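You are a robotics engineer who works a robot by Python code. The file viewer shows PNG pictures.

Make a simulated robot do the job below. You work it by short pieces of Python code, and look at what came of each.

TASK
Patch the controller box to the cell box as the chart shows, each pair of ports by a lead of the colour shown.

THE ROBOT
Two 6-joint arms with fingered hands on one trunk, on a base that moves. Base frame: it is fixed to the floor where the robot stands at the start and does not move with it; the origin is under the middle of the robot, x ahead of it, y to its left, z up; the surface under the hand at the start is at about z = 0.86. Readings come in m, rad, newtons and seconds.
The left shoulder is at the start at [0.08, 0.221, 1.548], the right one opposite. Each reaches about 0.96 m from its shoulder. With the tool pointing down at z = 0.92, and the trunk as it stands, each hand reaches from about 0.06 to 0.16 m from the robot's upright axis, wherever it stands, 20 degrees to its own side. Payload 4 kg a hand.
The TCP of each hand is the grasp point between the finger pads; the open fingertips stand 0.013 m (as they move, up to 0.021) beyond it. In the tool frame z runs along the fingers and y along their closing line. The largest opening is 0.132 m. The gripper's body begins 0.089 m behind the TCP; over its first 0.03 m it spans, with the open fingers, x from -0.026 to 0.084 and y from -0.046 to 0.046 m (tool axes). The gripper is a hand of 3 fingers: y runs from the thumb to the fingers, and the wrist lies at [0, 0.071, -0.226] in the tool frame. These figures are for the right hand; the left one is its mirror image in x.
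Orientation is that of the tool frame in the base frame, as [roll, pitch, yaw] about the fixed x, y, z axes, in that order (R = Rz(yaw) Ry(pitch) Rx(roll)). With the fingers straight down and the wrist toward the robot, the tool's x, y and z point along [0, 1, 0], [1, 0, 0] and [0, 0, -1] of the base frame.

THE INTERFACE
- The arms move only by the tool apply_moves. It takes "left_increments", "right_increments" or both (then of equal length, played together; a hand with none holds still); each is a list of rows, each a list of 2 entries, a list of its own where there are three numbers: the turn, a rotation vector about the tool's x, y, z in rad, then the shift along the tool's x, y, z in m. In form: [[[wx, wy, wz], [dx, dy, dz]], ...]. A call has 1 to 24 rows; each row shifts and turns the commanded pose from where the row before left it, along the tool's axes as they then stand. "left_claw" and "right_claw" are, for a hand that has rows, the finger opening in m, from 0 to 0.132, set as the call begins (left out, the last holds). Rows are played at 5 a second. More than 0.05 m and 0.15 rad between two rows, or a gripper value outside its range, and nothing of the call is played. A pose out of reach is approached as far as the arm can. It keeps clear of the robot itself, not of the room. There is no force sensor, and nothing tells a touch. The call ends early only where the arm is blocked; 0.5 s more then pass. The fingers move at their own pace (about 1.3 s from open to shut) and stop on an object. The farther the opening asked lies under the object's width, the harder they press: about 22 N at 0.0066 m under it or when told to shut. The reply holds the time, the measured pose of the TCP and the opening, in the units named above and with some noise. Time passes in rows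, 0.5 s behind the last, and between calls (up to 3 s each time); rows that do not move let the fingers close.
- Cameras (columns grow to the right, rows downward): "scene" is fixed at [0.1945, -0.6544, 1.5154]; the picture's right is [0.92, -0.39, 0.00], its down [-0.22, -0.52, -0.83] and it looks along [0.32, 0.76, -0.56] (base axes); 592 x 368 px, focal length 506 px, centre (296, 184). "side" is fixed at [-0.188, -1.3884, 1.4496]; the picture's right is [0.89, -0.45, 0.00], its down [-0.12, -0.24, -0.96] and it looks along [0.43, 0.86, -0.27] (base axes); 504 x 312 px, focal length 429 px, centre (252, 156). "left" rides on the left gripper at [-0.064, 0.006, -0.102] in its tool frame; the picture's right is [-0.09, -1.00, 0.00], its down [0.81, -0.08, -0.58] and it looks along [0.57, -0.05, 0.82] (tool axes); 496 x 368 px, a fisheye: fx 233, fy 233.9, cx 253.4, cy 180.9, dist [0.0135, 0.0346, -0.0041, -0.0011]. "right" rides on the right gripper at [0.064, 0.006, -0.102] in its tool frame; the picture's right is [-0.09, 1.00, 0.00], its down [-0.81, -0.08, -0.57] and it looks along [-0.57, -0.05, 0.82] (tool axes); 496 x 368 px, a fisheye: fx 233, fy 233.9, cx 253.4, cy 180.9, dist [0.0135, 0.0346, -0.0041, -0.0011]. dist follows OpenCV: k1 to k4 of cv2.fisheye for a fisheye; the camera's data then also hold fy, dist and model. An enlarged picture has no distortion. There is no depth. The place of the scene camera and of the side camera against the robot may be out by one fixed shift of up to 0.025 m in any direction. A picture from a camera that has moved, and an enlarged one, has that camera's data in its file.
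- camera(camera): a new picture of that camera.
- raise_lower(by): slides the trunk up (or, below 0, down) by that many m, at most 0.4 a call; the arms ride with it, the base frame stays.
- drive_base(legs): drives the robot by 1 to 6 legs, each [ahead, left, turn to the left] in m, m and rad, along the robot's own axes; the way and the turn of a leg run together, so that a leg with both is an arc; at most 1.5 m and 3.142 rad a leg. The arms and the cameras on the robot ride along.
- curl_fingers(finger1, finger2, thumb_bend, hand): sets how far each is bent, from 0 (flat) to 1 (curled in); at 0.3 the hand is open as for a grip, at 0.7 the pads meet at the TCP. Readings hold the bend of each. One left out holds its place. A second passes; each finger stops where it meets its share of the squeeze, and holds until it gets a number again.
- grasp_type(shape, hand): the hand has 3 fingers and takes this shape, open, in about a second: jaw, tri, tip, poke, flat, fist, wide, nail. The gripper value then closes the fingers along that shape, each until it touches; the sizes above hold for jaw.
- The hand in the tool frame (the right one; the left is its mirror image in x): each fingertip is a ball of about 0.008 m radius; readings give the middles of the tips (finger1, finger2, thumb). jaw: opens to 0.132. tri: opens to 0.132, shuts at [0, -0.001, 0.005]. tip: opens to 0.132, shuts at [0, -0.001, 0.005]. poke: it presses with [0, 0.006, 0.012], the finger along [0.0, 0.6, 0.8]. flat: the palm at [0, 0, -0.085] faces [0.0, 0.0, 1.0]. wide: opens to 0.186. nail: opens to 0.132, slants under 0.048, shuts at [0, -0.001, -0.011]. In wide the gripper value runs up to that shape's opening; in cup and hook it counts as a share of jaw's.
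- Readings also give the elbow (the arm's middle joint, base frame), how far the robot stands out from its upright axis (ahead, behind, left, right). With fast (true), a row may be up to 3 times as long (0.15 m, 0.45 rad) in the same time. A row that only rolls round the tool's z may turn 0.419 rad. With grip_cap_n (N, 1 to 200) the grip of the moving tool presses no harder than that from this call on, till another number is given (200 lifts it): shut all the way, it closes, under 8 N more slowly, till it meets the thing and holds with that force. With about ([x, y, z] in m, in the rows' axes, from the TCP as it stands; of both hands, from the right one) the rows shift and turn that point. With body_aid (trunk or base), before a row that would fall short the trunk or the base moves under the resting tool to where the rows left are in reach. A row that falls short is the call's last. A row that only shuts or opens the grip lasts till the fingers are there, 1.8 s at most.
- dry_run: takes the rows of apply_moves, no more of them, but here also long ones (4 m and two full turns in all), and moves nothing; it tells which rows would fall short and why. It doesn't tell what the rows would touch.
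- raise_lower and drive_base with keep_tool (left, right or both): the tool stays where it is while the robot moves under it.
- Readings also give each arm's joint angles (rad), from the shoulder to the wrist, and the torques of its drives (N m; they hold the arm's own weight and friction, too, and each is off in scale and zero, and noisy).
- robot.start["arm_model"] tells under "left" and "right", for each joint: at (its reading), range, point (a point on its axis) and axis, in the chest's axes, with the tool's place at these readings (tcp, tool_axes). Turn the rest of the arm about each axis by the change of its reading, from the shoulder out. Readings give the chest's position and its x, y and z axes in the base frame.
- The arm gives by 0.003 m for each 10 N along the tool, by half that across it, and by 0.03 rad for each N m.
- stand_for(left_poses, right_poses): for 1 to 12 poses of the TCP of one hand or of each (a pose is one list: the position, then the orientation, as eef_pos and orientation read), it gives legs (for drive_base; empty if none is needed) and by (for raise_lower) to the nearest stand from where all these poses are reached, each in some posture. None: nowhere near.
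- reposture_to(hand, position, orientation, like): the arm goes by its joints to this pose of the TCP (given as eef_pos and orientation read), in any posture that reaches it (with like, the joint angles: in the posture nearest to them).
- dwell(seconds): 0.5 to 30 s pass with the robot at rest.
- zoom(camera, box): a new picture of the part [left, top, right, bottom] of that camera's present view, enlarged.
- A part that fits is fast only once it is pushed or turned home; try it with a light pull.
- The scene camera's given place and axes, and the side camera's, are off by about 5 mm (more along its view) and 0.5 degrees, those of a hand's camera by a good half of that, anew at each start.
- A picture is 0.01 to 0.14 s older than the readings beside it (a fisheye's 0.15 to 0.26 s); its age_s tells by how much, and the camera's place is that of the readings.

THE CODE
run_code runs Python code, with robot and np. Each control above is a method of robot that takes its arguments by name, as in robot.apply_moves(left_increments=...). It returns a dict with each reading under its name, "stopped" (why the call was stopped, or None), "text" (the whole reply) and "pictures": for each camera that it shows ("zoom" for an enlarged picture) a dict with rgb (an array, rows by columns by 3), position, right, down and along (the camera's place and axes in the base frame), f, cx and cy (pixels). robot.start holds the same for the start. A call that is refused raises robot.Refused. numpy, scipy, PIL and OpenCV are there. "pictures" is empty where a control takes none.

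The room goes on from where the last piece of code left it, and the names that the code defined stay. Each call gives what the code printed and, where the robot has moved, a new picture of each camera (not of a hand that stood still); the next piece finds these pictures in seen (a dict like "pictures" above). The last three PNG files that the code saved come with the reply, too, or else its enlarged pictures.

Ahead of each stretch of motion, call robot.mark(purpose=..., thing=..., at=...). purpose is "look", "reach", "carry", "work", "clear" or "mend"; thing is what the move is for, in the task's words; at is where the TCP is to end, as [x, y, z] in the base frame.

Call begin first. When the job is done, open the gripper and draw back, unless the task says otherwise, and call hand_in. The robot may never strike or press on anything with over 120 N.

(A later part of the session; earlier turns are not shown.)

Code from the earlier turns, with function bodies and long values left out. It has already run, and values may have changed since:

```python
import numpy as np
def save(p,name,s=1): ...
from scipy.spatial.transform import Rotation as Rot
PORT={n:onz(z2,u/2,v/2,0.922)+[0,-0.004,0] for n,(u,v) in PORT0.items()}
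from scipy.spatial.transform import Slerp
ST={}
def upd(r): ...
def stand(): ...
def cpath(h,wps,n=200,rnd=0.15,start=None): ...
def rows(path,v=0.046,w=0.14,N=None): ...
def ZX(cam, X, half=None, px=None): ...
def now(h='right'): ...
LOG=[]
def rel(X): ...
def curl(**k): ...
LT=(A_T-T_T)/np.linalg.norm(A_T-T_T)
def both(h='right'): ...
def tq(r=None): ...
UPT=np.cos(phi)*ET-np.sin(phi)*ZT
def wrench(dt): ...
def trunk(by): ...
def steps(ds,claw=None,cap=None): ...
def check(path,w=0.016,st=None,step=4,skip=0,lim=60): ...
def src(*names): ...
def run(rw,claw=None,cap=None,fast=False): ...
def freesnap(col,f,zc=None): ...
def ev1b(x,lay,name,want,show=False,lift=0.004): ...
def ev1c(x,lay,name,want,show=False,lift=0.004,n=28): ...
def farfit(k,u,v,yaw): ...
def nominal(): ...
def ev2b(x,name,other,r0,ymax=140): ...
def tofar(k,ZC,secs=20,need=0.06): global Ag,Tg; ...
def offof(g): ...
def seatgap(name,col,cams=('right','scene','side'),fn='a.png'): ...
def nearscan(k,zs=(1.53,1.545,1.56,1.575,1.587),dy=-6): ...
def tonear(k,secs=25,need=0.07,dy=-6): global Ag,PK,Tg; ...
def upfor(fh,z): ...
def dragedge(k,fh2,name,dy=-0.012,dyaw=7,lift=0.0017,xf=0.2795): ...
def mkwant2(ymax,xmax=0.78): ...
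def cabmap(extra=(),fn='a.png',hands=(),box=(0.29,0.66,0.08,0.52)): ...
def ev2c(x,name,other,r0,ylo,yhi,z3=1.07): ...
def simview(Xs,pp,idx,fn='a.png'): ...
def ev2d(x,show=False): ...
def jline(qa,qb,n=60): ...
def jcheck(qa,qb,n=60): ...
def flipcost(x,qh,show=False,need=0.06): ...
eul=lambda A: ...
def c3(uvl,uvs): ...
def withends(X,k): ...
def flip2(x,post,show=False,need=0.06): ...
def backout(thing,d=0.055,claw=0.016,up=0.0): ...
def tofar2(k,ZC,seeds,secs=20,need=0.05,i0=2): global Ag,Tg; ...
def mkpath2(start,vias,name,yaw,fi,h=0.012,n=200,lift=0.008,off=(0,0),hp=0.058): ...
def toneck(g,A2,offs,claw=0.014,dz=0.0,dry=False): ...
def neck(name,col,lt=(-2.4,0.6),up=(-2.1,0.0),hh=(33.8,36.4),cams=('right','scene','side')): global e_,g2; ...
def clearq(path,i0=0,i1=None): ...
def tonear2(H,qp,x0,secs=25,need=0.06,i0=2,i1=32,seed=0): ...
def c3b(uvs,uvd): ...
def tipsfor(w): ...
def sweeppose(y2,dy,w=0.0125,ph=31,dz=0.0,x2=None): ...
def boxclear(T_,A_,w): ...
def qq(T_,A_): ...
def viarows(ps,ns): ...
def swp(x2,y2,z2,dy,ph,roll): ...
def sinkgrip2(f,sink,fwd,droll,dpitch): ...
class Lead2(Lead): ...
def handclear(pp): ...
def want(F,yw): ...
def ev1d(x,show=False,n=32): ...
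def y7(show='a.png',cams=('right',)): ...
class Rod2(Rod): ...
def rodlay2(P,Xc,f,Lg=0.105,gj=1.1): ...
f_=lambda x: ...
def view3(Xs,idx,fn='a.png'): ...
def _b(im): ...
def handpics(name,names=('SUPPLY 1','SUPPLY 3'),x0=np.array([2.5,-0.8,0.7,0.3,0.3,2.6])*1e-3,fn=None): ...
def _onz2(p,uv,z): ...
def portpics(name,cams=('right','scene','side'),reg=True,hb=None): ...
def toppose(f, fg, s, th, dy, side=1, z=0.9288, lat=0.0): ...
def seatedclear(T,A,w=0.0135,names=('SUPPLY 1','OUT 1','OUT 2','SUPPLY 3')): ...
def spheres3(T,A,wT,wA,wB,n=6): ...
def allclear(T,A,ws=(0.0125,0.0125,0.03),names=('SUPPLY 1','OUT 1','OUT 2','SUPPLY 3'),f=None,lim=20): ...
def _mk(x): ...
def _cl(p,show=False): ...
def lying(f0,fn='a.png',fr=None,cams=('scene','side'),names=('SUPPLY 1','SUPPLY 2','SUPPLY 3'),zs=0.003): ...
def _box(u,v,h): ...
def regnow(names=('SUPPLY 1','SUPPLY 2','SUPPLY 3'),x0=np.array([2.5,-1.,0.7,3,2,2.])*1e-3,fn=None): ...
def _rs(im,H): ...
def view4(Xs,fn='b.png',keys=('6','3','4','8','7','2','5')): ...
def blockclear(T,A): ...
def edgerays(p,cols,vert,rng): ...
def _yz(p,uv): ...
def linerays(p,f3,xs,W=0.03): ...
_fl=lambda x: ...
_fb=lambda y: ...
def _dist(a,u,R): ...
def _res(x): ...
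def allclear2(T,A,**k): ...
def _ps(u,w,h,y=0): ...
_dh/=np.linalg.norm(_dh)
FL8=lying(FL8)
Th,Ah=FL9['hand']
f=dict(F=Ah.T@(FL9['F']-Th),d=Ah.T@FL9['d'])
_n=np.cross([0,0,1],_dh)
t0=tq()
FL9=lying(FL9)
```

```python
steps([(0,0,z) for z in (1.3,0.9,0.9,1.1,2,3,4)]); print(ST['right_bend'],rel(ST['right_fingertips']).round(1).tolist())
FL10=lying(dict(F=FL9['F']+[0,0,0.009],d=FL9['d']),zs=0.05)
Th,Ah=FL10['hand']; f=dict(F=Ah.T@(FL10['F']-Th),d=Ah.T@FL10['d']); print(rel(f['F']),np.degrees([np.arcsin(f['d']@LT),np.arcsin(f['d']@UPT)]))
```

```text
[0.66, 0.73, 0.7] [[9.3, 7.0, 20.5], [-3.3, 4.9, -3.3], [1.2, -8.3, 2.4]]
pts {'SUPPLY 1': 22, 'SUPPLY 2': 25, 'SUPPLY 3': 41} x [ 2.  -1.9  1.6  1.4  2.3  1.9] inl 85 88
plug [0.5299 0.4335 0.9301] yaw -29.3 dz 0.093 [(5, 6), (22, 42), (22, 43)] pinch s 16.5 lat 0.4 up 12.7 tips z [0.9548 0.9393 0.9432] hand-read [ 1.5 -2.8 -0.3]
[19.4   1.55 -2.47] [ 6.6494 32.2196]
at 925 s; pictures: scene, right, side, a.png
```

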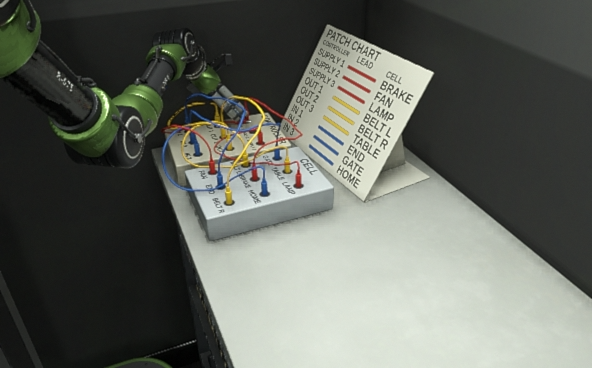

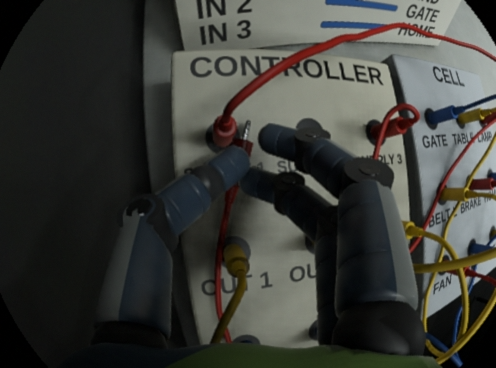

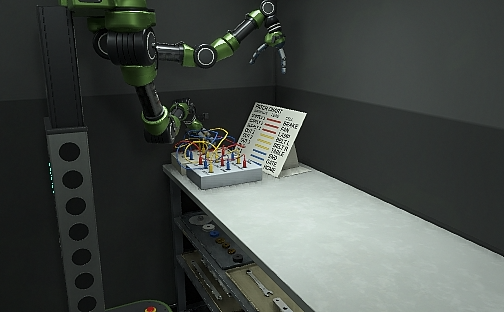

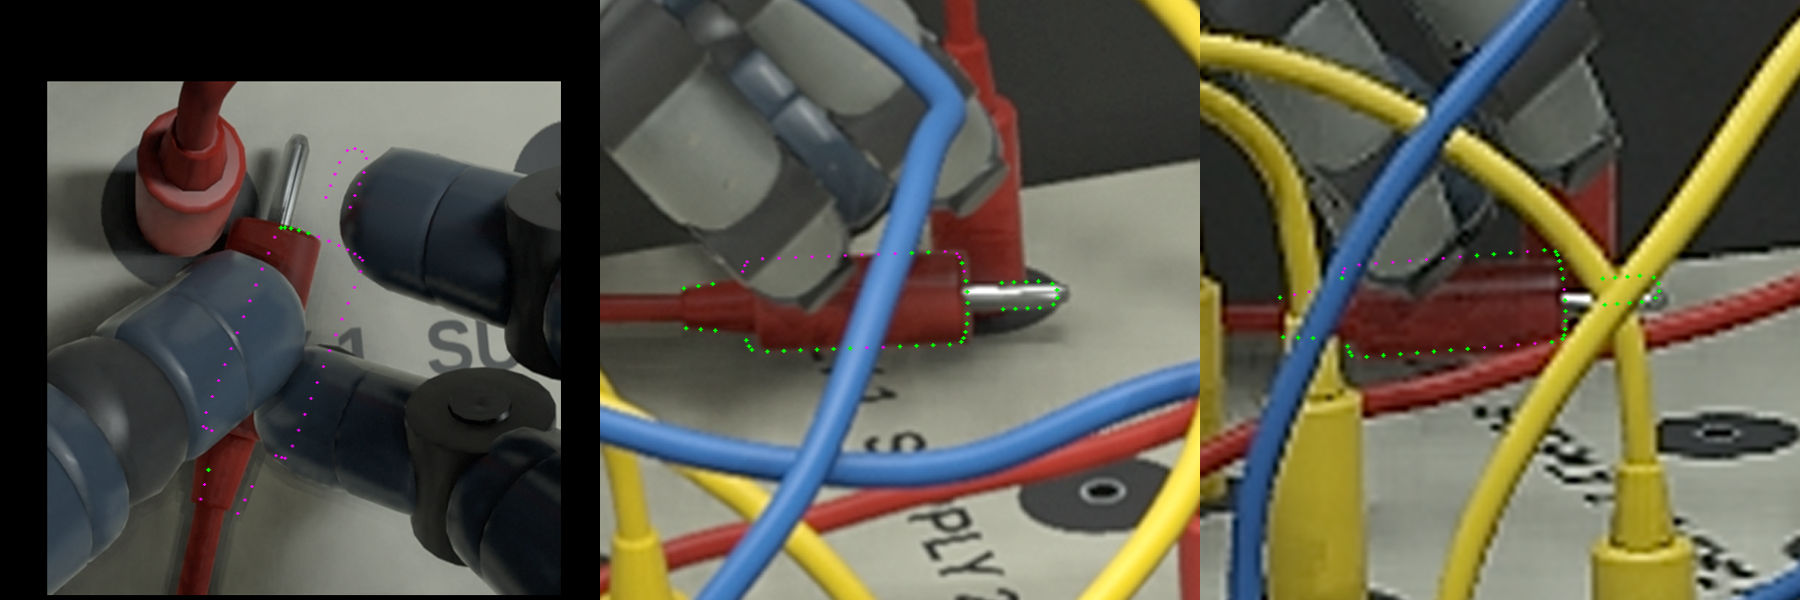

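```python
_idx=[i for i,r in enumerate(LOG) if 'right_fingertips' in r and r['right_fingertips'][2][2]<-0.003]
print(_idx)
for _i in range(max(0,_idx[0]-2),_idx[-1]+3):
    _r=LOG[_i]; print(_i,_r['time'],np.round(_r['right_eef_pos'],3),np.round(_r['right_orientation'],2),_r['right_gripper_width'],_r['right_bend'],_r['right_fingertips'],list(_r['pictures']))
print(LOG[-1]['text'][:1500])
```

```text
[-0.0122, 0.0258, 0.0101], [0.0001, -0.0066, 0.01]] []
71 162.7 [ 0.316 -0.276  0.876] [ 2.48 -0.96 -2.52] 0.0108 [0.67, 0.66, 0.67] [[0.0116, 0.0144, 0.005], [-0.0117, 0.0136, 0.0059], [-0.0001, -0.0137, 0.0035]] []
72 164.2 [ 0.317 -0.276  0.876] [ 2.47 -0.96 -2.51] 0.0102 [0.67, 0.67, 0.7] [[0.0116, 0.0144, 0.005], [-0.0128, 0.0127, 0.0064], [0.0003, -0.0085, 0.0066]] []
73 165.6 [ 0.316 -0.276  0.89 ] [ 2.48 -0.96 -2.52] 0.0089 [0.67, 0.65, 0.7] [[0.0116, 0.0144, 0.005], [-0.0126, 0.0137, 0.0065], [-0.0005, -0.0067, 0.0077]] []
74 168.1 [ 0.428 -0.122  0.934] [ 2.88 -0.47 -2.52] 0.0089 [0.67, 0.66, 0.7] [[0.0116, 0.0144, 0.005], [-0.0126, 0.0137, 0.0065], [-0.0005, -0.0067, 0.0077]] []
75 171.9 [0.539 0.124 0.97 ] [-2.88  0.33 -2.05] 0.0089 [0.67, 0.66, 0.7] [[0.0116, 0.0144, 0.005], [-0.0126, 0.0137, 0.0065], [-0.0005, -0.0067, 0.0077]] []
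76 173.9 [0.537 0.122 0.955] [-2.8   0.4  -2.02] 0.0089 [0.67, 0.66, 0.7] [[0.0116, 0.0144, 0.005], [-0.0119, 0.0122, 0.0064], [-0.0005, -0.0067, 0.0077]] []
77 174.6 [0.537 0.123 0.952] [-2.81  0.4  -2.03] 0.0089 [0.67, 0.66, 0.7] [[0.0116, 0.0144, 0.005], [-0.0119, 0.0122, 0.0064], [-0.0005, -0.0067, 0.0077]] []
78 176.0 [0.539 0.126 0.965] [-2.81  0.4  -2.03] 0.0138 [0.66, 0.66, 0.66] [[0.0121, 0.0142, 0.005], [-0.0117, 0.0149, 0.0055], [0.0, -0.0157, 0.0045]] []
79 178.1 [0.539 0.126 0.966] [-2.81  0.4  -2.02] 0.0069 [0.66, 0.68, 0.74] [[0.0121, 0.0142, 0.005], [-0.0116, 0.0116, 0.006], [0.0001, -0.003, 0.0026]] []
80 179.9 [0.541 0.127 0.96 ] [-2.8   0.41 -2.02] 0.0115 [0.66, 0.71, 0.7] [[0.0121, 0.0142, 0.005], [-0.0115, 0.0074, 0.0041], [0.0007, -0.0093, 0.004]] []
81 181.8 [0.539 0.127 0.957] [-2.8   0.41 -2.02] 0.0082 [0.66, 0.7, 0.73] [[0.0121, 0.0142, 0.005], [-0.0124, 0.0076, 0.0037], [0.0005, -0.005, 0.0027]] []
82 183.8 [0.542 0.124 0.959] [-2.81  0.4  -2.02] 0.0067 [0.66, 0.68, 0.73] [[0.0121, 0.0142, 0.005], [-0.0123, 0.0108, 0.006], [-0.0001, -0.003, 0.0025]] []
83 188.8 [ 0.783 -0.164  0.972] [ 2.47 -0.97 -0.27] 0.0126 [0.66, 0.66, 0.66] [[0.0128, 0.0138, 0.0054], [-0.0121, 0.0146, 0.0042], [0.0001, -0.0154, 0.0039]] []
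84 190.3 [ 0.783 -0.165  0.912] [ 2.47 -0.97 -0.28] 0.0126 [0.66, 0.66, 0.66] [[0.0128, 0.0138, 0.0054], [-0.0121, 0.0146, 0.0042], [0.0001, -0.0154, 0.0039]] []
85 191.9 [ 0.782 -0.166  0.889] [ 2.46 -0.99 -0.25] 0.0126 [0.66, 0.66, 0.66] [[0.0128, 0.0138, 0.0054], [-0.0121, 0.0146, 0.0042], [0.0001, -0.0154, 0.0039]] []
86 193.4 [ 0.784 -0.166  0.875] [ 2.45 -1.   -0.24] 0.0113 [0.66, 0.66, 0.66] [[0.0128, 0.0138, 0.0054], [-0.0121, 0.0146, 0.0042], [0.0001, -0.0142, 0.0045]] []
87 194.9 [ 0.784 -0.165  0.875] [ 2.44 -1.   -0.23] 0.0099 [0.66, 0.65, 0.7] [[0.0128, 0.0138, 0.0054], [-0.0123, 0.014, 0.0078], [-0.0002, -0.0087, 0.0068]] []
88 196.3 [ 0.78  -0.163  0.889] [ 2.45 -0.99 -0.24] 0.0084 [0.66, 0.63, 0.7] [[0.0128, 0.0138, 0.0054], [-0.0121, 0.0178, 0.0098], [0.0001, -0.0057, 0.0086]] []
89 202.4 [0.53  0.319 0.969] [-3.    0.38 -1.85] 0.0066 [0.66, 0.65, 0.7] [[0.0128, 0.0138, 0.0054], [-0.0117, 0.0127, 0.0091], [-0.0004, -0.0043, 0.0082]] []
90 206.3 [ 0.764 -0.131  0.935] [ 2.57 -0.89 -0.57] 0.0122 [0.66, 0.66, 0.66] [[0.0128, 0.0138, 0.0054], [-0.0119, 0.0138, 0.0064], [-0.0005, -0.0154, 0.0041]] []
91 207.4 [ 0.764 -0.13   0.912] [ 2.57 -0.89 -0.57] 0.0122 [0.66, 0.66, 0.66] [[0.0128, 0.0138, 0.0054], [-0.0119, 0.0138, 0.0064], [-0.0005, -0.0154, 0.0041]] []
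92 208.5 [ 0.77  -0.125  0.888] [ 2.57 -0.91 -0.56] 0.0122 [0.66, 0.66, 0.66] [[0.0128, 0.0138, 0.0054], [-0.0119, 0.0138, 0.0064], [-0.0005, -0.0154, 0.0041]] []
93 209.6 [ 0.768 -0.126  0.877] [ 2.56 -0.91 -0.55] 0.0123 [0.66, 0.66, 0.66] [[0.0128, 0.0138, 0.0054], [-0.0119, 0.0138, 0.0064], [-0.0005, -0.0154, 0.0041]] []
94 210.6 [ 0.768 -0.126  0.876] [ 2.56 -0.91 -0.54] 0.0149 [0.66, 0.67, 0.67] [[0.0128, 0.0138, 0.0054], [-0.0124, 0.0122, 0.006], [0.0, -0.0137, 0.0034]] []
95 211.5 [ 0.766 -0.126  0.887] [ 2.57 -0.9  -0.55] 0.0152 [0.66, 0.68, 0.67] [[0.0128, 0.0138, 0.0054], [-0.0121, 0.0109, 0.0057], [-0.0002, -0.0138, 0.0042]] []
96 212.8 [ 0.768 -0.124  0.877] [ 2.56 -0.91 -0.56] 0.014 [0.66, 0.66, 0.66] [[0.0128, 0.0138, 0.0054], [-0.0122, 0.0157, 0.0053], [-0.0002, -0.0158, 0.0041]] []
97 214.1 [ 0.768 -0.125  0.876] [ 2.55 -0.91 -0.55] 0.0065 [0.72, 0.67, 0.69] [[0.0117, 0.0032, 0.0023], [-0.012, 0.0131, 0.0051], [0.0, -0.0076, 0.0019]] []
98 214.8 [ 0.768 -0.127  0.877] [ 2.56 -0.91 -0.55] 0.0107 [0.72, 0.66, 0.68] [[0.0127, 0.0055, 0.0023], [-0.0116, 0.0142, 0.0046], [0.0004, -0.0099, 0.0025]] []
99 216.3 [ 0.765 -0.126  0.876] [ 2.55 -0.91 -0.55] 0.0067 [0.72, 0.67, 0.67] [[0.0119, 0.006, 0.0021], [-0.0111, 0.0122, 0.0064], [-0.0001, -0.012, 0.0033]] []
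100 218.4 [ 0.766 -0.126  0.89 ] [ 2.56 -0.9  -0.56] 0.0066 [0.72, 0.69, 0.68] [[0.0119, 0.006, 0.0021], [-0.0118, 0.0093, 0.0047], [-0.0001, -0.012, 0.0033]] []
101 221.4 [ 0.766 -0.125  0.889] [ 2.56 -0.91 -0.55] 0.0066 [0.72, 0.69, 0.68] [[0.0119, 0.006, 0.0021], [-0.0118, 0.0093, 0.0047], [-0.0001, -0.012, 0.0033]] []
102 224.0 [ 0.659 -0.132  0.926] [ 3.11 -0.45 -1.6 ] 0.0066 [0.72, 0.69, 0.68] [[0.0119, 0.006, 0.0021], [-0.0118, 0.0093, 0.0047], [-0.0001, -0.012, 0.0033]] []
103 226.9 [ 0.496 -0.026  1.019] [-3.11  0.04 -2.06] 0.0061 [0.72, 0.71, 0.68] [[0.0119, 0.006, 0.0021], [-0.0115, 0.007, 0.0042], [-0.0001, -0.012, 0.0033]] []
104 230.5 [ 0.508 -0.046  0.889] [ 2.58 -0.84 -2.36] 0.0132 [0.66, 0.66, 0.66] [[0.0125, 0.0134, 0.005], [-0.0127, 0.0141, 0.0054], [-0.0001, -0.015, 0.0037]] []
105 232.2 [ 0.508 -0.049  0.876] [ 2.58 -0.84 -2.36] 0.0111 [0.66, 0.66, 0.67] [[0.0125, 0.0134, 0.005], [-0.0127, 0.0141, 0.0054], [-0.0001, -0.0134, 0.0037]] []
106 233.7 [ 0.508 -0.045  0.878] [ 2.58 -0.84 -2.36] 0.0168 [0.66, 0.72, 0.65] [[0.0125, 0.0134, 0.005], [-0.0123, 0.0046, 0.0016], [0.0002, -0.0149, 0.0028]] []
107 235.3 [ 0.506 -0.048  0.887] [ 2.58 -0.83 -2.36] 0.0159 [0.66, 0.78, 0.66] [[0.0125, 0.0134, 0.005], [-0.0113, -0.0069, -0.0037], [0.0002, -0.0157, 0.0041]] []
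108 237.3 [ 0.504 -0.049  0.937] [ 2.87 -0.46 -2.01] 0.0194 [0.64, 0.64, 0.64] [[0.0119, 0.0178, 0.0052], [-0.0122, 0.0186, 0.0055], [-0.0006, -0.0191, 0.0038]] []
109 238.2 [ 0.504 -0.05   0.937] [ 2.87 -0.46 -2.01] 0.131 [0.31, 0.31, 0.3] [[0.0119, 0.0724, 0.006], [-0.0124, 0.0726, 0.0053], [0.0, -0.0734, 0.005]] []
110 241.0 [ 0.504 -0.05   0.937] [ 2.87 -0.46 -2.01] 0.016 [0.71, 0.71, 0.51] [[0.0119, 0.0153, -0.0119], [-0.0112, 0.0158, -0.0108], [0.0001, -0.0171, -0.0119]] []
111 241.9 [ 0.504 -0.049  0.937] [ 2.87 -0.46 -2.01] 0.1317 [0.31, 0.31, 0.28] [[0.0117, 0.0724, 0.0058], [-0.0119, 0.072, 0.0066], [-0.0007, -0.074, 0.005]] []
112 247.9 [ 0.508 -0.053  0.89 ] [ 2.6  -0.85 -2.44] 0.0124 [0.66, 0.66, 0.66] [[0.0121, 0.0146, 0.0053], [-0.0125, 0.0135, 0.0052], [0.0001, -0.0159, 0.0041]] []
time: 925.1
left_eef_pos: [0.7443, 0.308, 1.3119]
left_orientation: [2.885, -0.052, -2.281]
left_gripper_width: 0.1318
left_shape: jaw
left_bend: [0.3, 0.3, 0.3]
left_fingertips: [[-0.0117, 0.0736, 0.0055], [0.0117, 0.0742, 0.0055], [-0.0005, -0.0754, 0.0039]]
left_joint angles: [-0.096, 1.333, 0.0, 0.927, 0.304, -1.901, 2.691]
left_joint torques: [-0.03, 26.65, -1.75, 6.82, 0.34, 0.36, -0.15]
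left_elbow: [0.4521, 0.3491, 1.3638]
right_eef_pos: [0.5161, 0.4444, 0.9478]
right_orientation: [2.855, -0.611, 0.101]
right_gripper_width: 0.0096
right_shape: fingers
right_bend: [0.66, 0.73, 0.7]
right_fingertips: [[0.0115, 0.0153, 0.0047], [-0.0121, 0.0022, 0.0032], [-0.0001, -0.0069, 0.0043]]
right_joint angles: [-1.018, 0.536, 0.0, 1.244, -0.202, -1.084, 2.388]
right_joint torques: [1.67, 17.75, -1.24, 8.32, -0.22, 0.62, -0.06]
right_elbow: [0.1985, 0.1341, 1.1087]
right joints allow a turn about the tool's z of: [0.349, -1.745]
trunk travel left (down, up): [-0.665, 0.175]
robot x, y, heading: [-0.0011, 0.1626, 0.002]
stands out: [0.832, 0.29, 0.357, 0.319]
chest position: [0.0047, 0.1662, 1.4133]
chest axes: [[1.0, 0.0011, -0.0033], [-0.0012, 1.0, -0.0011], [0.0033, 0.0011, 1.0]]
at 925 s; pictures: none, as the robot has not moved
```

```python
FLa=lying(dict(F=np.array([0.533,0.4375,0.9268]),d=FL9['d']*[1,1,0]+[0.01,0.03,0]),zs=0.001)
def nailR(d,th=90):
    dh=np.array([d[0],d[1],0.]); dh/=np.linalg.norm(dh); y=-np.cross([0,0,1],dh); z=np.cos(np.radians(th))*dh-np.sin(np.radians(th))*np.array([0,0,1.]); return np.c_[np.cross(y,z),y,z]
_e=PORT['SUPPLY 1']-FLa['F']; print('SUPPLY 1 along %.1f lat %.1f'%(_e@FLa['d']*1e3,_e@np.cross([0,0,1],FLa['d'])*1e3))
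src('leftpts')
for _dz in (0,0.04,0.08):
    _s=list(stand()); _s[3]+=_dz
    for _T,_A,_w in ((np.array([0.505,0.415,1.06]),nailR(FLa['d'],80),0.132),(np.array([0.505,0.415,1.03]),nailR(FLa['d'],80),0.132),(np.array([0.514,0.445,0.918]),nailR(FLa['d'],90),0.03)):
        print(_dz,_T,check([(_T,_A)],w=_w,st=tuple(_s),lim=50))
```

```text
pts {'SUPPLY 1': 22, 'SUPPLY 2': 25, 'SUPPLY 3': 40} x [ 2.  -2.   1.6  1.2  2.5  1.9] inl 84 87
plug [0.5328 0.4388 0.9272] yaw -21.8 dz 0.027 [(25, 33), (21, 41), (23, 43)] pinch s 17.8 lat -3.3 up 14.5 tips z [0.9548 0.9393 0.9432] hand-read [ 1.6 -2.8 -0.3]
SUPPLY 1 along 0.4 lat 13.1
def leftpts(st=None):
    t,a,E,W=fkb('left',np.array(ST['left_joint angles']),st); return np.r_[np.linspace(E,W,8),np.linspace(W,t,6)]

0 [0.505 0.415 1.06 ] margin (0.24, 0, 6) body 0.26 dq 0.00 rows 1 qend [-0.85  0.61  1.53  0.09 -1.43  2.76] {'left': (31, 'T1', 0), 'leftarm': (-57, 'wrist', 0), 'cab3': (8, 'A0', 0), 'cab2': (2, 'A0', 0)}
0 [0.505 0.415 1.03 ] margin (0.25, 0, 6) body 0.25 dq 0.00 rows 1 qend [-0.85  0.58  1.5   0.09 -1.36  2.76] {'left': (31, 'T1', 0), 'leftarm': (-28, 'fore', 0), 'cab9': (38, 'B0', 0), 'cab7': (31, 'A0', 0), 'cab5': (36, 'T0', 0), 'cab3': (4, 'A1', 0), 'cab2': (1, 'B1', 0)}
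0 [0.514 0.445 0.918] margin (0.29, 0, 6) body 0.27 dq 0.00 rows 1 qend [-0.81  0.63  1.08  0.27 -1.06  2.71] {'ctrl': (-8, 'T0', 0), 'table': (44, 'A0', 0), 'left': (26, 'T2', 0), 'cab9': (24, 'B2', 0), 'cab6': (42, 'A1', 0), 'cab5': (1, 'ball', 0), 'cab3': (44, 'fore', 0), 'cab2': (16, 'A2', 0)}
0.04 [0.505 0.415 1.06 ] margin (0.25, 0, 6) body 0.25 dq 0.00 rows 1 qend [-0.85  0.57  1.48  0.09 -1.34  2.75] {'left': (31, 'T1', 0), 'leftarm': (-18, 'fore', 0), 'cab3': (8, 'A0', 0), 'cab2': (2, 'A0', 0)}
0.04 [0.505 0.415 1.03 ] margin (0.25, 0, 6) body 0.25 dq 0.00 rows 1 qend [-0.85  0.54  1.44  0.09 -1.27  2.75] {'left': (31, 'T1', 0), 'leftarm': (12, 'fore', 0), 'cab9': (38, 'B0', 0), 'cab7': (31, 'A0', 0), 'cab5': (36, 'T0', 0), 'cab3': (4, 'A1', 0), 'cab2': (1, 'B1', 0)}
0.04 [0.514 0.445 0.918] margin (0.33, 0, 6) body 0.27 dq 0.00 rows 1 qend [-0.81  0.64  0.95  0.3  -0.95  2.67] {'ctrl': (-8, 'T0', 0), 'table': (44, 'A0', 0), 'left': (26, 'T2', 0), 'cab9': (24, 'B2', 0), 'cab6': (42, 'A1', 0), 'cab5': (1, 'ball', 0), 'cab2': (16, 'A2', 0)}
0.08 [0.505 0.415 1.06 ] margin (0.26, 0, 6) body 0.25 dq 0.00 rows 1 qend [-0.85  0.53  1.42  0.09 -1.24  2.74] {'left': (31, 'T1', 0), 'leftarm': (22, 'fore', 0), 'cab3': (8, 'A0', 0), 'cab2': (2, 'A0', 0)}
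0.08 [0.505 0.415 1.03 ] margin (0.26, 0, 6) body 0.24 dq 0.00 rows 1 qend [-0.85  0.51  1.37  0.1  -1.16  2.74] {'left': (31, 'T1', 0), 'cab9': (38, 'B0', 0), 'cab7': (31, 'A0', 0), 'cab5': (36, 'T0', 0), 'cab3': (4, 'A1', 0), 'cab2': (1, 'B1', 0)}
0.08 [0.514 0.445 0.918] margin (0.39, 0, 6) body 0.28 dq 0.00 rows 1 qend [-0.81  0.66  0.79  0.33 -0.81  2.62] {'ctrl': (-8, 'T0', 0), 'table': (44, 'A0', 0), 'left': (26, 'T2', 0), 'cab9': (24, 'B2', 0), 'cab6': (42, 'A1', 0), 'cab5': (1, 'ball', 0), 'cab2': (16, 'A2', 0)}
at 925 s; pictures: a.png
```

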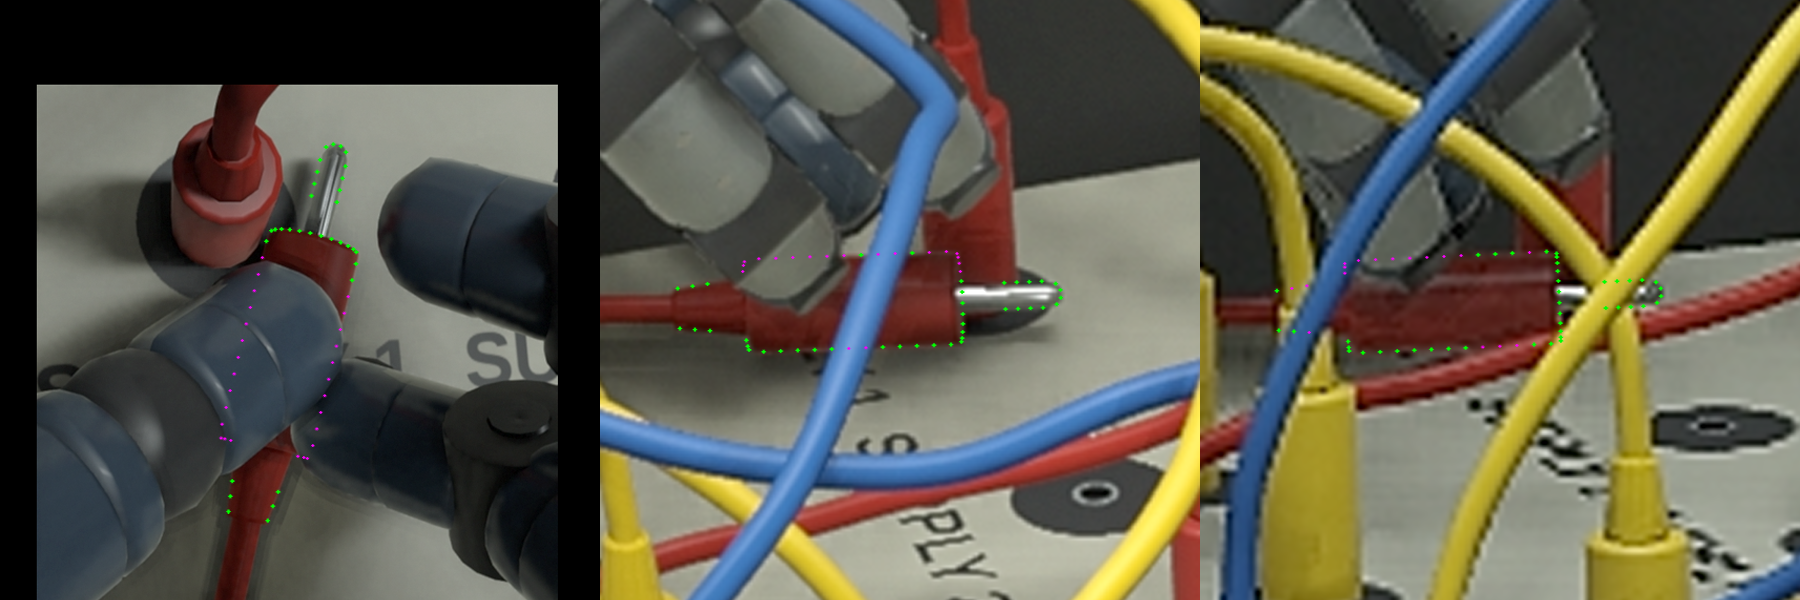

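```python
_T0,_A0=both(); _Th=np.array([0.512,0.425,1.037]); _Ah=nailR(np.array([1,-0.12,0]),86)
_s=list(stand()); _s[3]+=0.08
_p=cpath('right',[(_Th,_Ah)],start=(_T0+[0,0,0.08],_A0),n=30)
print(check(_p,w=0.0125,st=tuple(_s),step=3,lim=40)); print(check([(_Th,_Ah)],w=0.132,st=tuple(_s),lim=40))
for _z in (0.02,0.04,0.06): print(allclear2(_T0+[0.0016,-0.003,_z],_A0,ws=(0.0,0.0,0.0135),lim=10))
```

```text
margin (0.56, 29, 6) body 0.22 dq 0.06 rows 6 qend [-0.79  0.59  1.26  0.38 -1.26  2.45] {'left': (11, 'ball', 0), 'cab5': (15, 'B0', 12), 'cab2': (39, 'A1', 29)}
margin (0.56, 0, 6) body 0.27 dq 0.00 rows 1 qend [-0.79  0.59  1.26  0.38 -1.26  2.45] {'left': (17, 'T1', 0), 'cab9': (33, 'B0', 0), 'cab3': (25, 'A1', 0), 'cab2': (6, 'A1', 0)}
{'SUPPLY 1': (7, 'T0'), 'c5': (8, 'T0'), 'wall': (14, 'ball')}
{'c5': (9, 'T0'), 'wall': (14, 'ball')}
{'c5': (5, 'B0'), 'wall': (14, 'ball')}
at 925 s; pictures: none, as the robot has not moved
```

```python
robot.mark(purpose='mend',thing='red plug that fell out of SUPPLY 2',at=_Th.tolist())
trunk(0.08)
_p=cpath('right',[(_Th,_Ah)],start=both(),n=30); _rw=rows(_p,v=0.02,w=0.13); _d=robot.dry_run(right_increments=_rw); assert 'every row is in reach' in _d['text']
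run(_rw)
_r=upd(robot.grasp_type(shape='nail',hand='right')); LOG.append(_r); print(_r['right_fingertips'],_r['right_eef_pos'],stand())
FLb=dict(F=FLa['F'].copy(),d=FLa['d'].copy())
```

```text
[[0.0122, 0.0715, 0.0053], [-0.0115, 0.0718, 0.0057], [0.0006, -0.0737, 0.0042]] [0.5136, 0.4254, 1.038] (0.0049, 0.1651, 0.002, 1.4924)
at 930 s; pictures: scene, right, left, side
```

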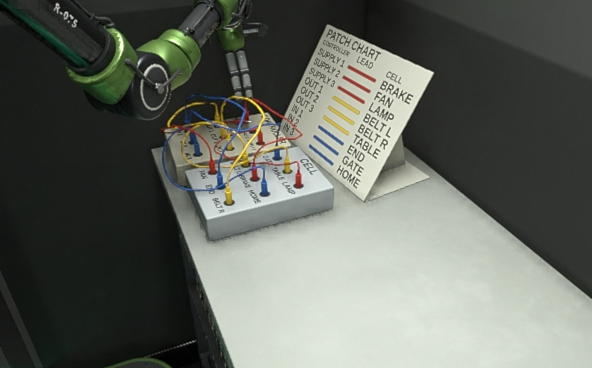

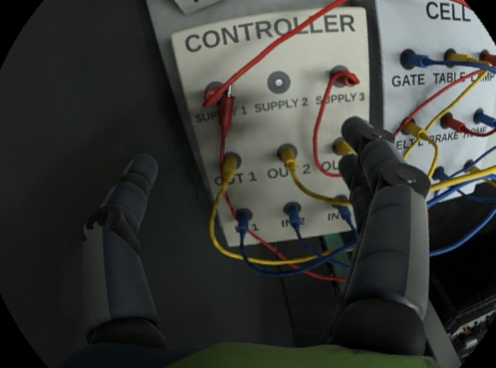

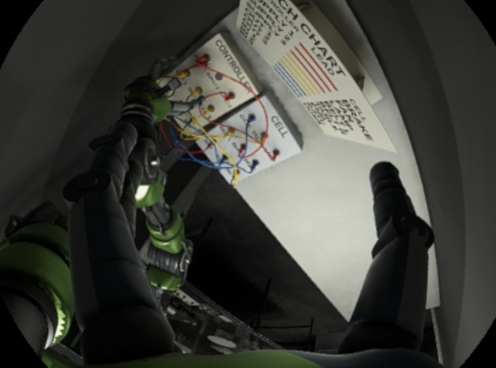

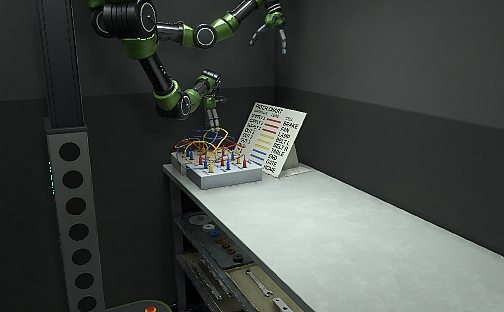

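```python
_hr=np.array([1.5,-3.0,-0.5])*1e-3
_dh=FLb['d']*[1,1,0]; _dh/=np.linalg.norm(_dh); _An=nailR(_dh,90); _M=FLb['F']-0.020*_dh
_T0,_A0=both(); _sl=Slerp([0,1],Rot.from_matrix([_A0,_An])); _T1=np.r_[_M[:2],0.962]-_hr
_wp=[(_T0+[0,0.002,-0.004],0.05),(_T0+[0,0.004,-0.009],0.15),(_T0+[0,0.007,-0.015],0.3),(_T0+[-0.001,0.011,-0.023],0.5),(_T0+[-0.001,0.016,-0.034],0.7),(np.r_[_T1[:2],0.99],0.9),(np.r_[_T1[:2],0.975],1),(_T1,1)]
_ps=[(_T0,_A0)]+[(t,_sl(u).as_matrix()) for t,u in _wp]
for _i,(t,a) in enumerate(_ps): print(_i,t.round(3),allclear2(t+_hr,a,ws=(max(0.03,0.132-0.02*max(0,_i-1)),)*3,lim=10))
_rw=[[Rot.from_matrix(aa.T@ab).as_rotvec().tolist(),(aa.T@(tb-ta)).tolist()] for (ta,aa),(tb,ab) in zip(_ps[:-1],_ps[1:])]
_d=robot.dry_run(right_increments=_rw); assert 'every row is in reach' in _d['text']
run(_rw,claw=0.022,cap=5); print(ST['right_fingertips'],ST['right_gripper_width'],ST['right_bend'])
FLc=lying(FLb,zs=0.001,names=('SUPPLY 1','SUPPLY 2','SUPPLY 3','OUT 1'))
_p=robot.zoom(camera='right',box=[110,70,400,290])['pictures']['zoom']; _T,_A=now(); _q=ZX('side',_T,px=18); _s=ZX('scene',_T,px=38)
save(np.hstack([_rs(_p['rgb'],420),_rs(_q['rgb'],420),_rs(_s['rgb'],420)]),'b.png')
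```

```text
0 [0.513 0.426 1.038] {'c2': (5, 'A1'), 'wall': (48, 'T2')}
1 [0.513 0.428 1.034] {'c2': (6, 'A1'), 'wall': (46, 'T2')}
2 [0.513 0.43  1.029] {'c2': (9, 'A1'), 'wall': (44, 'T2')}
3 [0.513 0.433 1.023] {'wall': (41, 'T2')}
4 [0.512 0.437 1.015] {'wall': (38, 'T2')}
5 [0.512 0.442 1.004] {'wall': (33, 'T2')}
6 [0.513 0.449 0.99 ] {'wall': (27, 'T2')}
7 [0.513 0.449 0.975] {'wall': (27, 'T2')}
8 [0.513 0.449 0.962] {'wall': (27, 'T2')}
[[0.0125, 0.0203, -0.011], [-0.0122, 0.0201, -0.011], [-0.0001, -0.02, -0.0127]] 0.0247 [0.69, 0.69, 0.48]
pts {'SUPPLY 1': 27, 'SUPPLY 2': 60, 'SUPPLY 3': 40, 'OUT 1': 16} x [ 3.3 -1.6 -0.8 -1.   2.1  2. ] inl 128 143
plug [0.5327 0.4388 0.9273] yaw -22.0 dz 0.031 [(35, 44), (30, 53), (28, 54)] pinch s 25.1 lat -1.3 up 45.9 tips z [0.9715 0.9717 0.9732] hand-read [ 0.7 -3.4 -0.8]
at 932 s; pictures: scene, right, side, a.png, b.png
```

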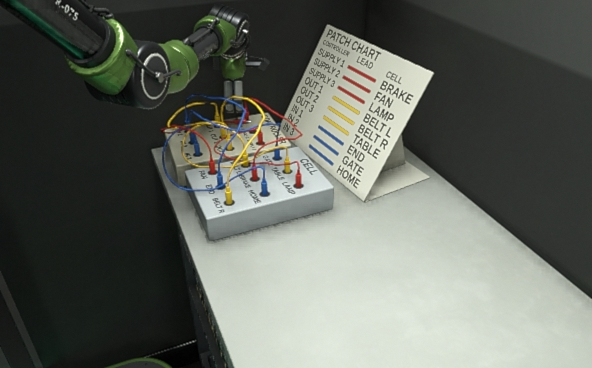

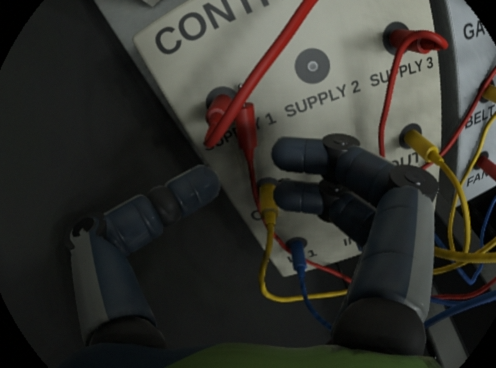

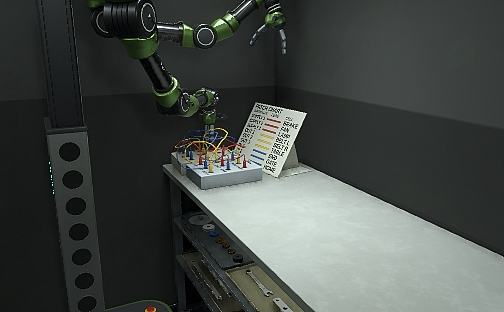

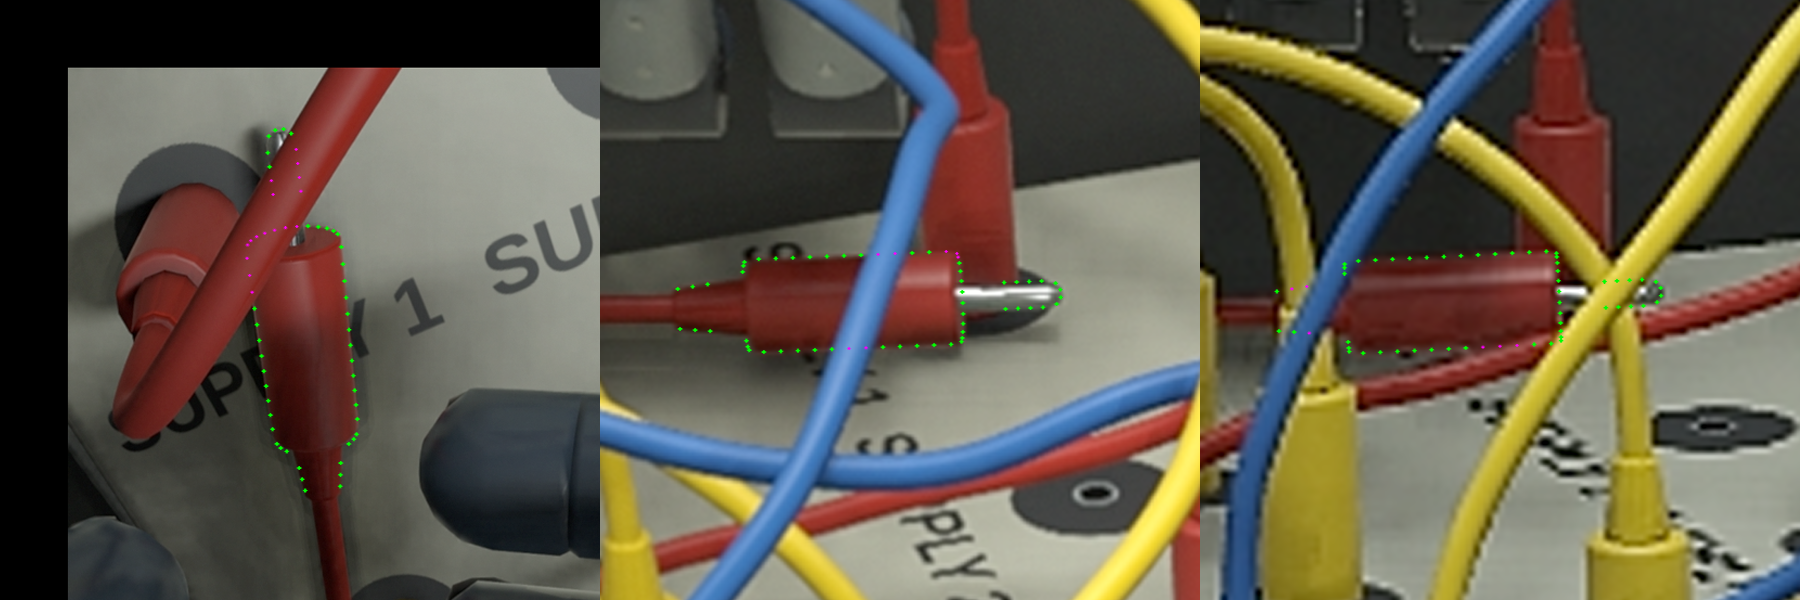

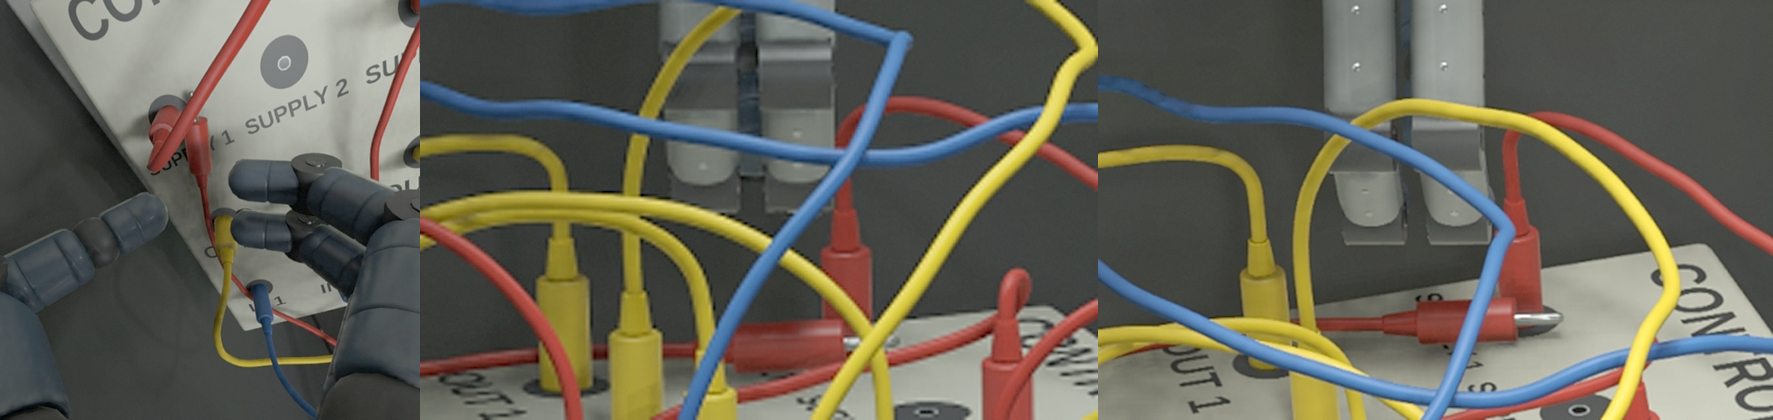

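```python
_n=np.cross([0,0,1],_dh)
steps([(0.4*_n[0],0.4*_n[1],-8),(0.4*_n[0],0.4*_n[1],-10),(0,0,-9),(0,0,-6),(0,0,-4)]); t0=tq()
def nailinfo(f):
    Th,Ah=f['hand']; tp=Th+np.array(ST['right_fingertips'])@Ah.T; dh=f['d']*[1,1,0]; dh/=np.linalg.norm(dh); n=np.cross([0,0,1],dh); e=tp-f['F']
    print('tips s',(-e@dh*1e3).round(1),'lat',(e@n*1e3).round(1),'z',tp[:,2].round(4),ST['right_bend'],ST['right_gripper_width'])
FLc=lying(FLc,zs=0.001); nailinfo(FLc)
```

```text
pts {'SUPPLY 1': 30, 'SUPPLY 2': 60, 'SUPPLY 3': 46} x [ 3.7 -0.2 -0.2 18.6 -2.4  1.6] inl 131 136
plug [0.5327 0.4389 0.9268] yaw -21.6 dz 0.013 [(25, 39), (14, 28), (19, 32)] pinch s 27.5 lat 0.2 up 8.3 tips z [0.9352 0.9343 0.9354] hand-read [ 0.4 -3.1 -0.9]
tips s [ 9.1 33.4 21.7] lat [-19.5 -19.2  19.6] z [0.9352 0.9343 0.9354] [0.69, 0.69, 0.48] 0.0212
at 933 s; pictures: scene, right, side, a.png
```

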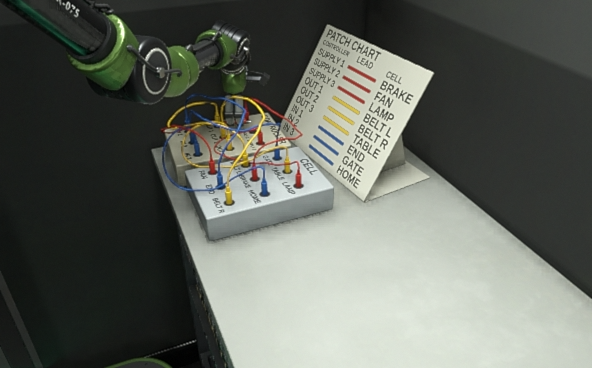

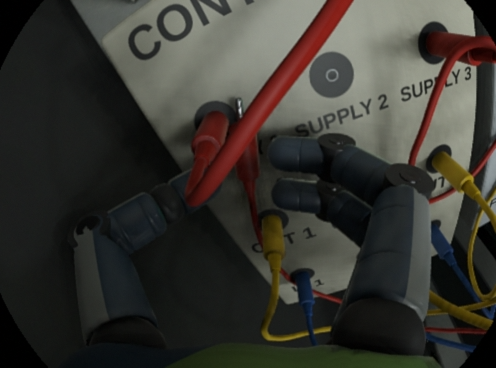

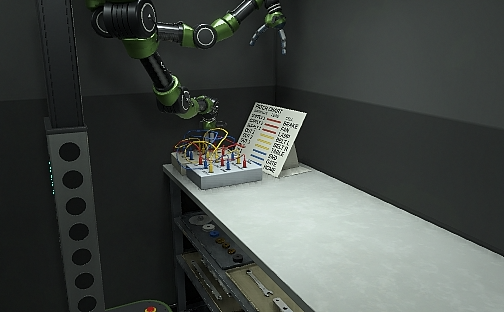

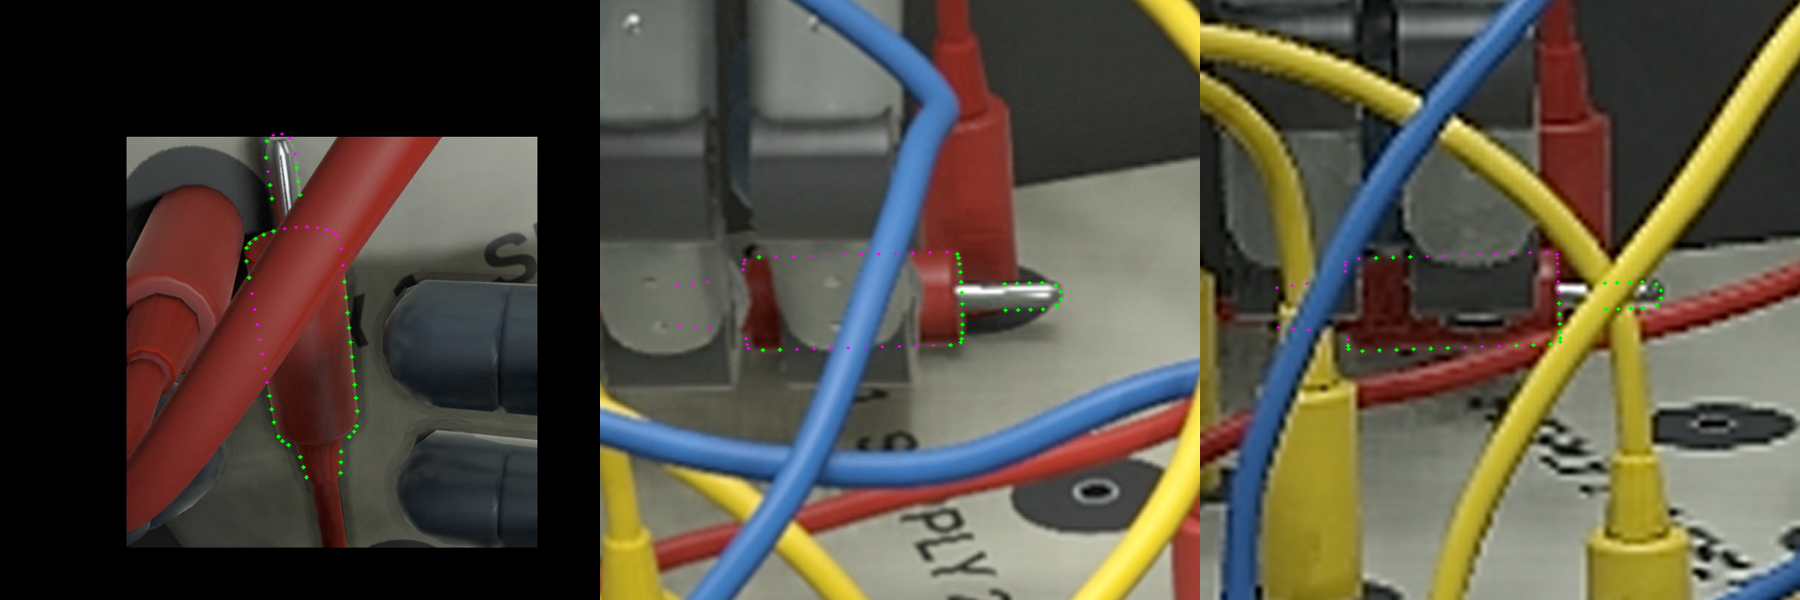

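```python
steps([(3*_dh[0],3*_dh[1],-1.5),(0,0,-1.5),(0,0,-1.2)]); print('force',wrench(tq()-t0).round(1),ST['right_fingertips'])
FLc=lying(FLc,zs=0.001); nailinfo(FLc)
```

```text
force [-0.1  0.4 -0.4] [[0.0124, 0.0188, -0.0108], [-0.0119, 0.0186, -0.0102], [-0.0003, -0.0202, -0.0112]]
pts {'SUPPLY 1': 32, 'SUPPLY 2': 45, 'SUPPLY 3': 47} x [ 2.6  0.2  1.2 19.3  0.4  0.5] inl 112 124
plug [0.533  0.4388 0.9271] yaw -21.6 dz 0.018 [(30, 37), (5, 14), (13, 17)] pinch s 24.7 lat 0.9 up 2.4 tips z [0.9294 0.9285 0.9296] hand-read [ 0.1 -2.6 -2.4]
tips s [ 6.3 30.6 18.9] lat [-18.8 -18.5  20.3] z [0.9294 0.9285 0.9296] [0.69, 0.69, 0.48] 0.0212
at 935 s; pictures: scene, right, side, a.png
```

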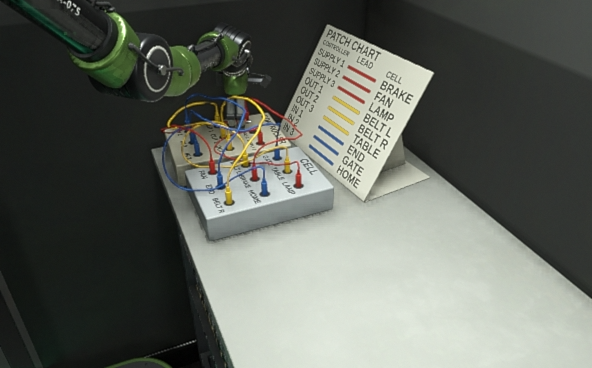

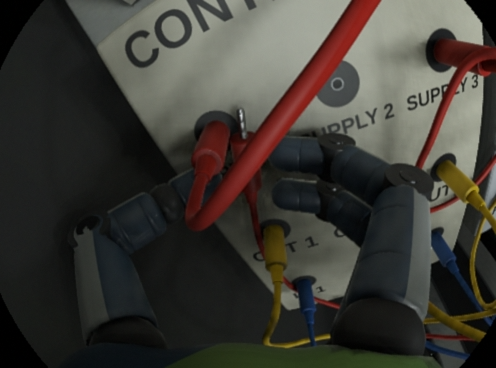

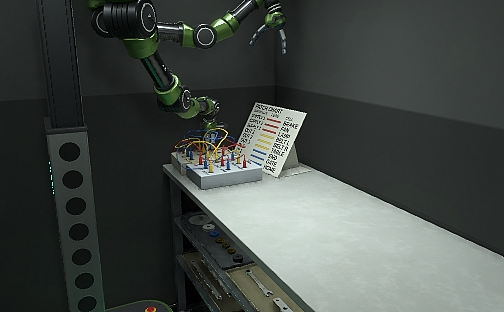

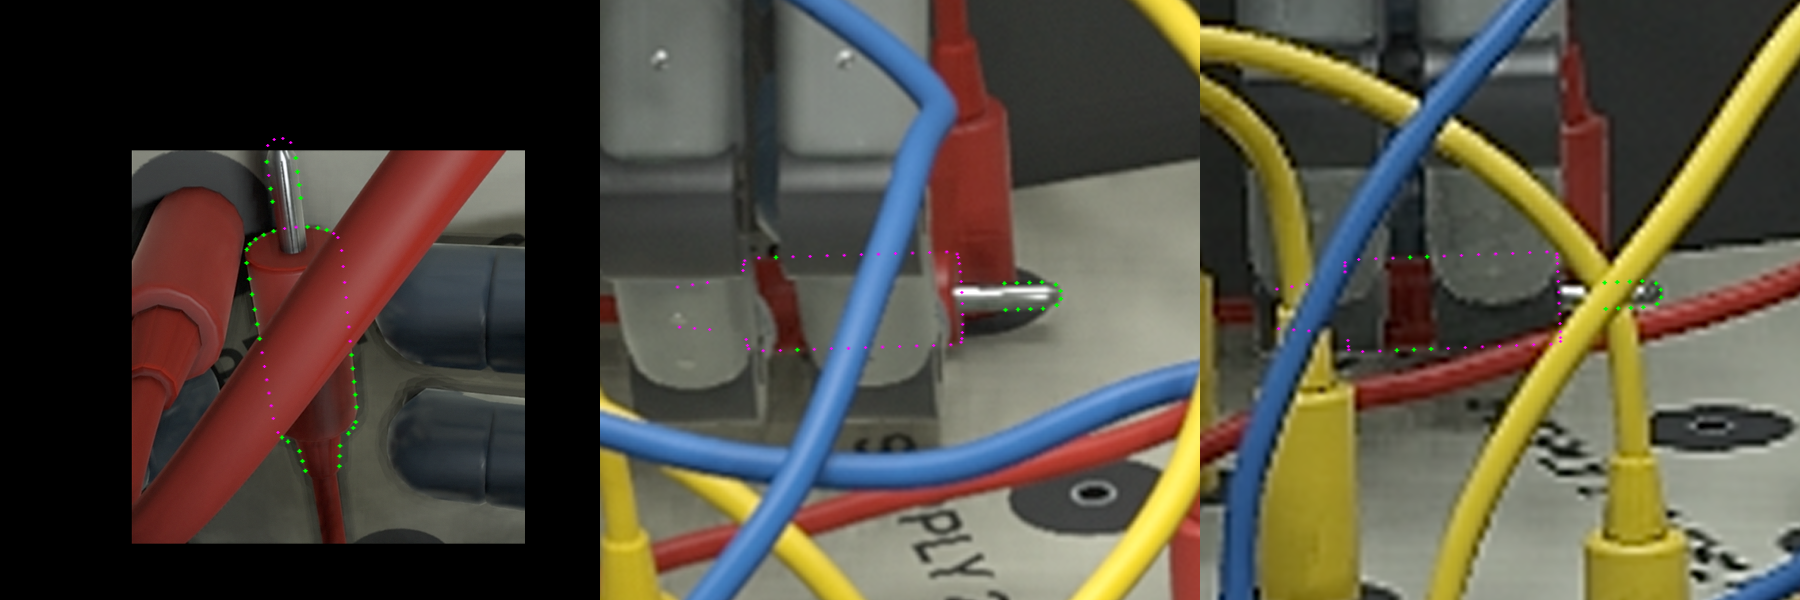

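```python
steps([(-0.5*_n[0],-0.5*_n[1],-0.9),(0,0,-0.8)]); print('force',wrench(tq()-t0).round(1),ST['right_fingertips'])
FLc=lying(FLc,zs=0.001); nailinfo(FLc)
```

```text
force [0.1 0.3 0.7] [[0.0124, 0.0188, -0.0108], [-0.0119, 0.0186, -0.0102], [-0.0003, -0.0202, -0.0112]]
pts {'SUPPLY 1': 31, 'SUPPLY 2': 43, 'SUPPLY 3': 47} x [ 3.1  0.4 -0.1 16.9 -0.5  0.6] inl 112 121
plug [0.533  0.4388 0.9271] yaw -21.7 dz 0.018 [(31, 37), (5, 14), (12, 16)] pinch s 24.8 lat 0.7 up 1.0 tips z [0.928  0.9271 0.9282] hand-read [ 0.2 -3.  -0.9]
tips s [ 6.4 30.7 19. ] lat [-19.  -18.7  20. ] z [0.928  0.9271 0.9282] [0.69, 0.69, 0.48] 0.0212
at 935 s; pictures: scene, side, a.png
```

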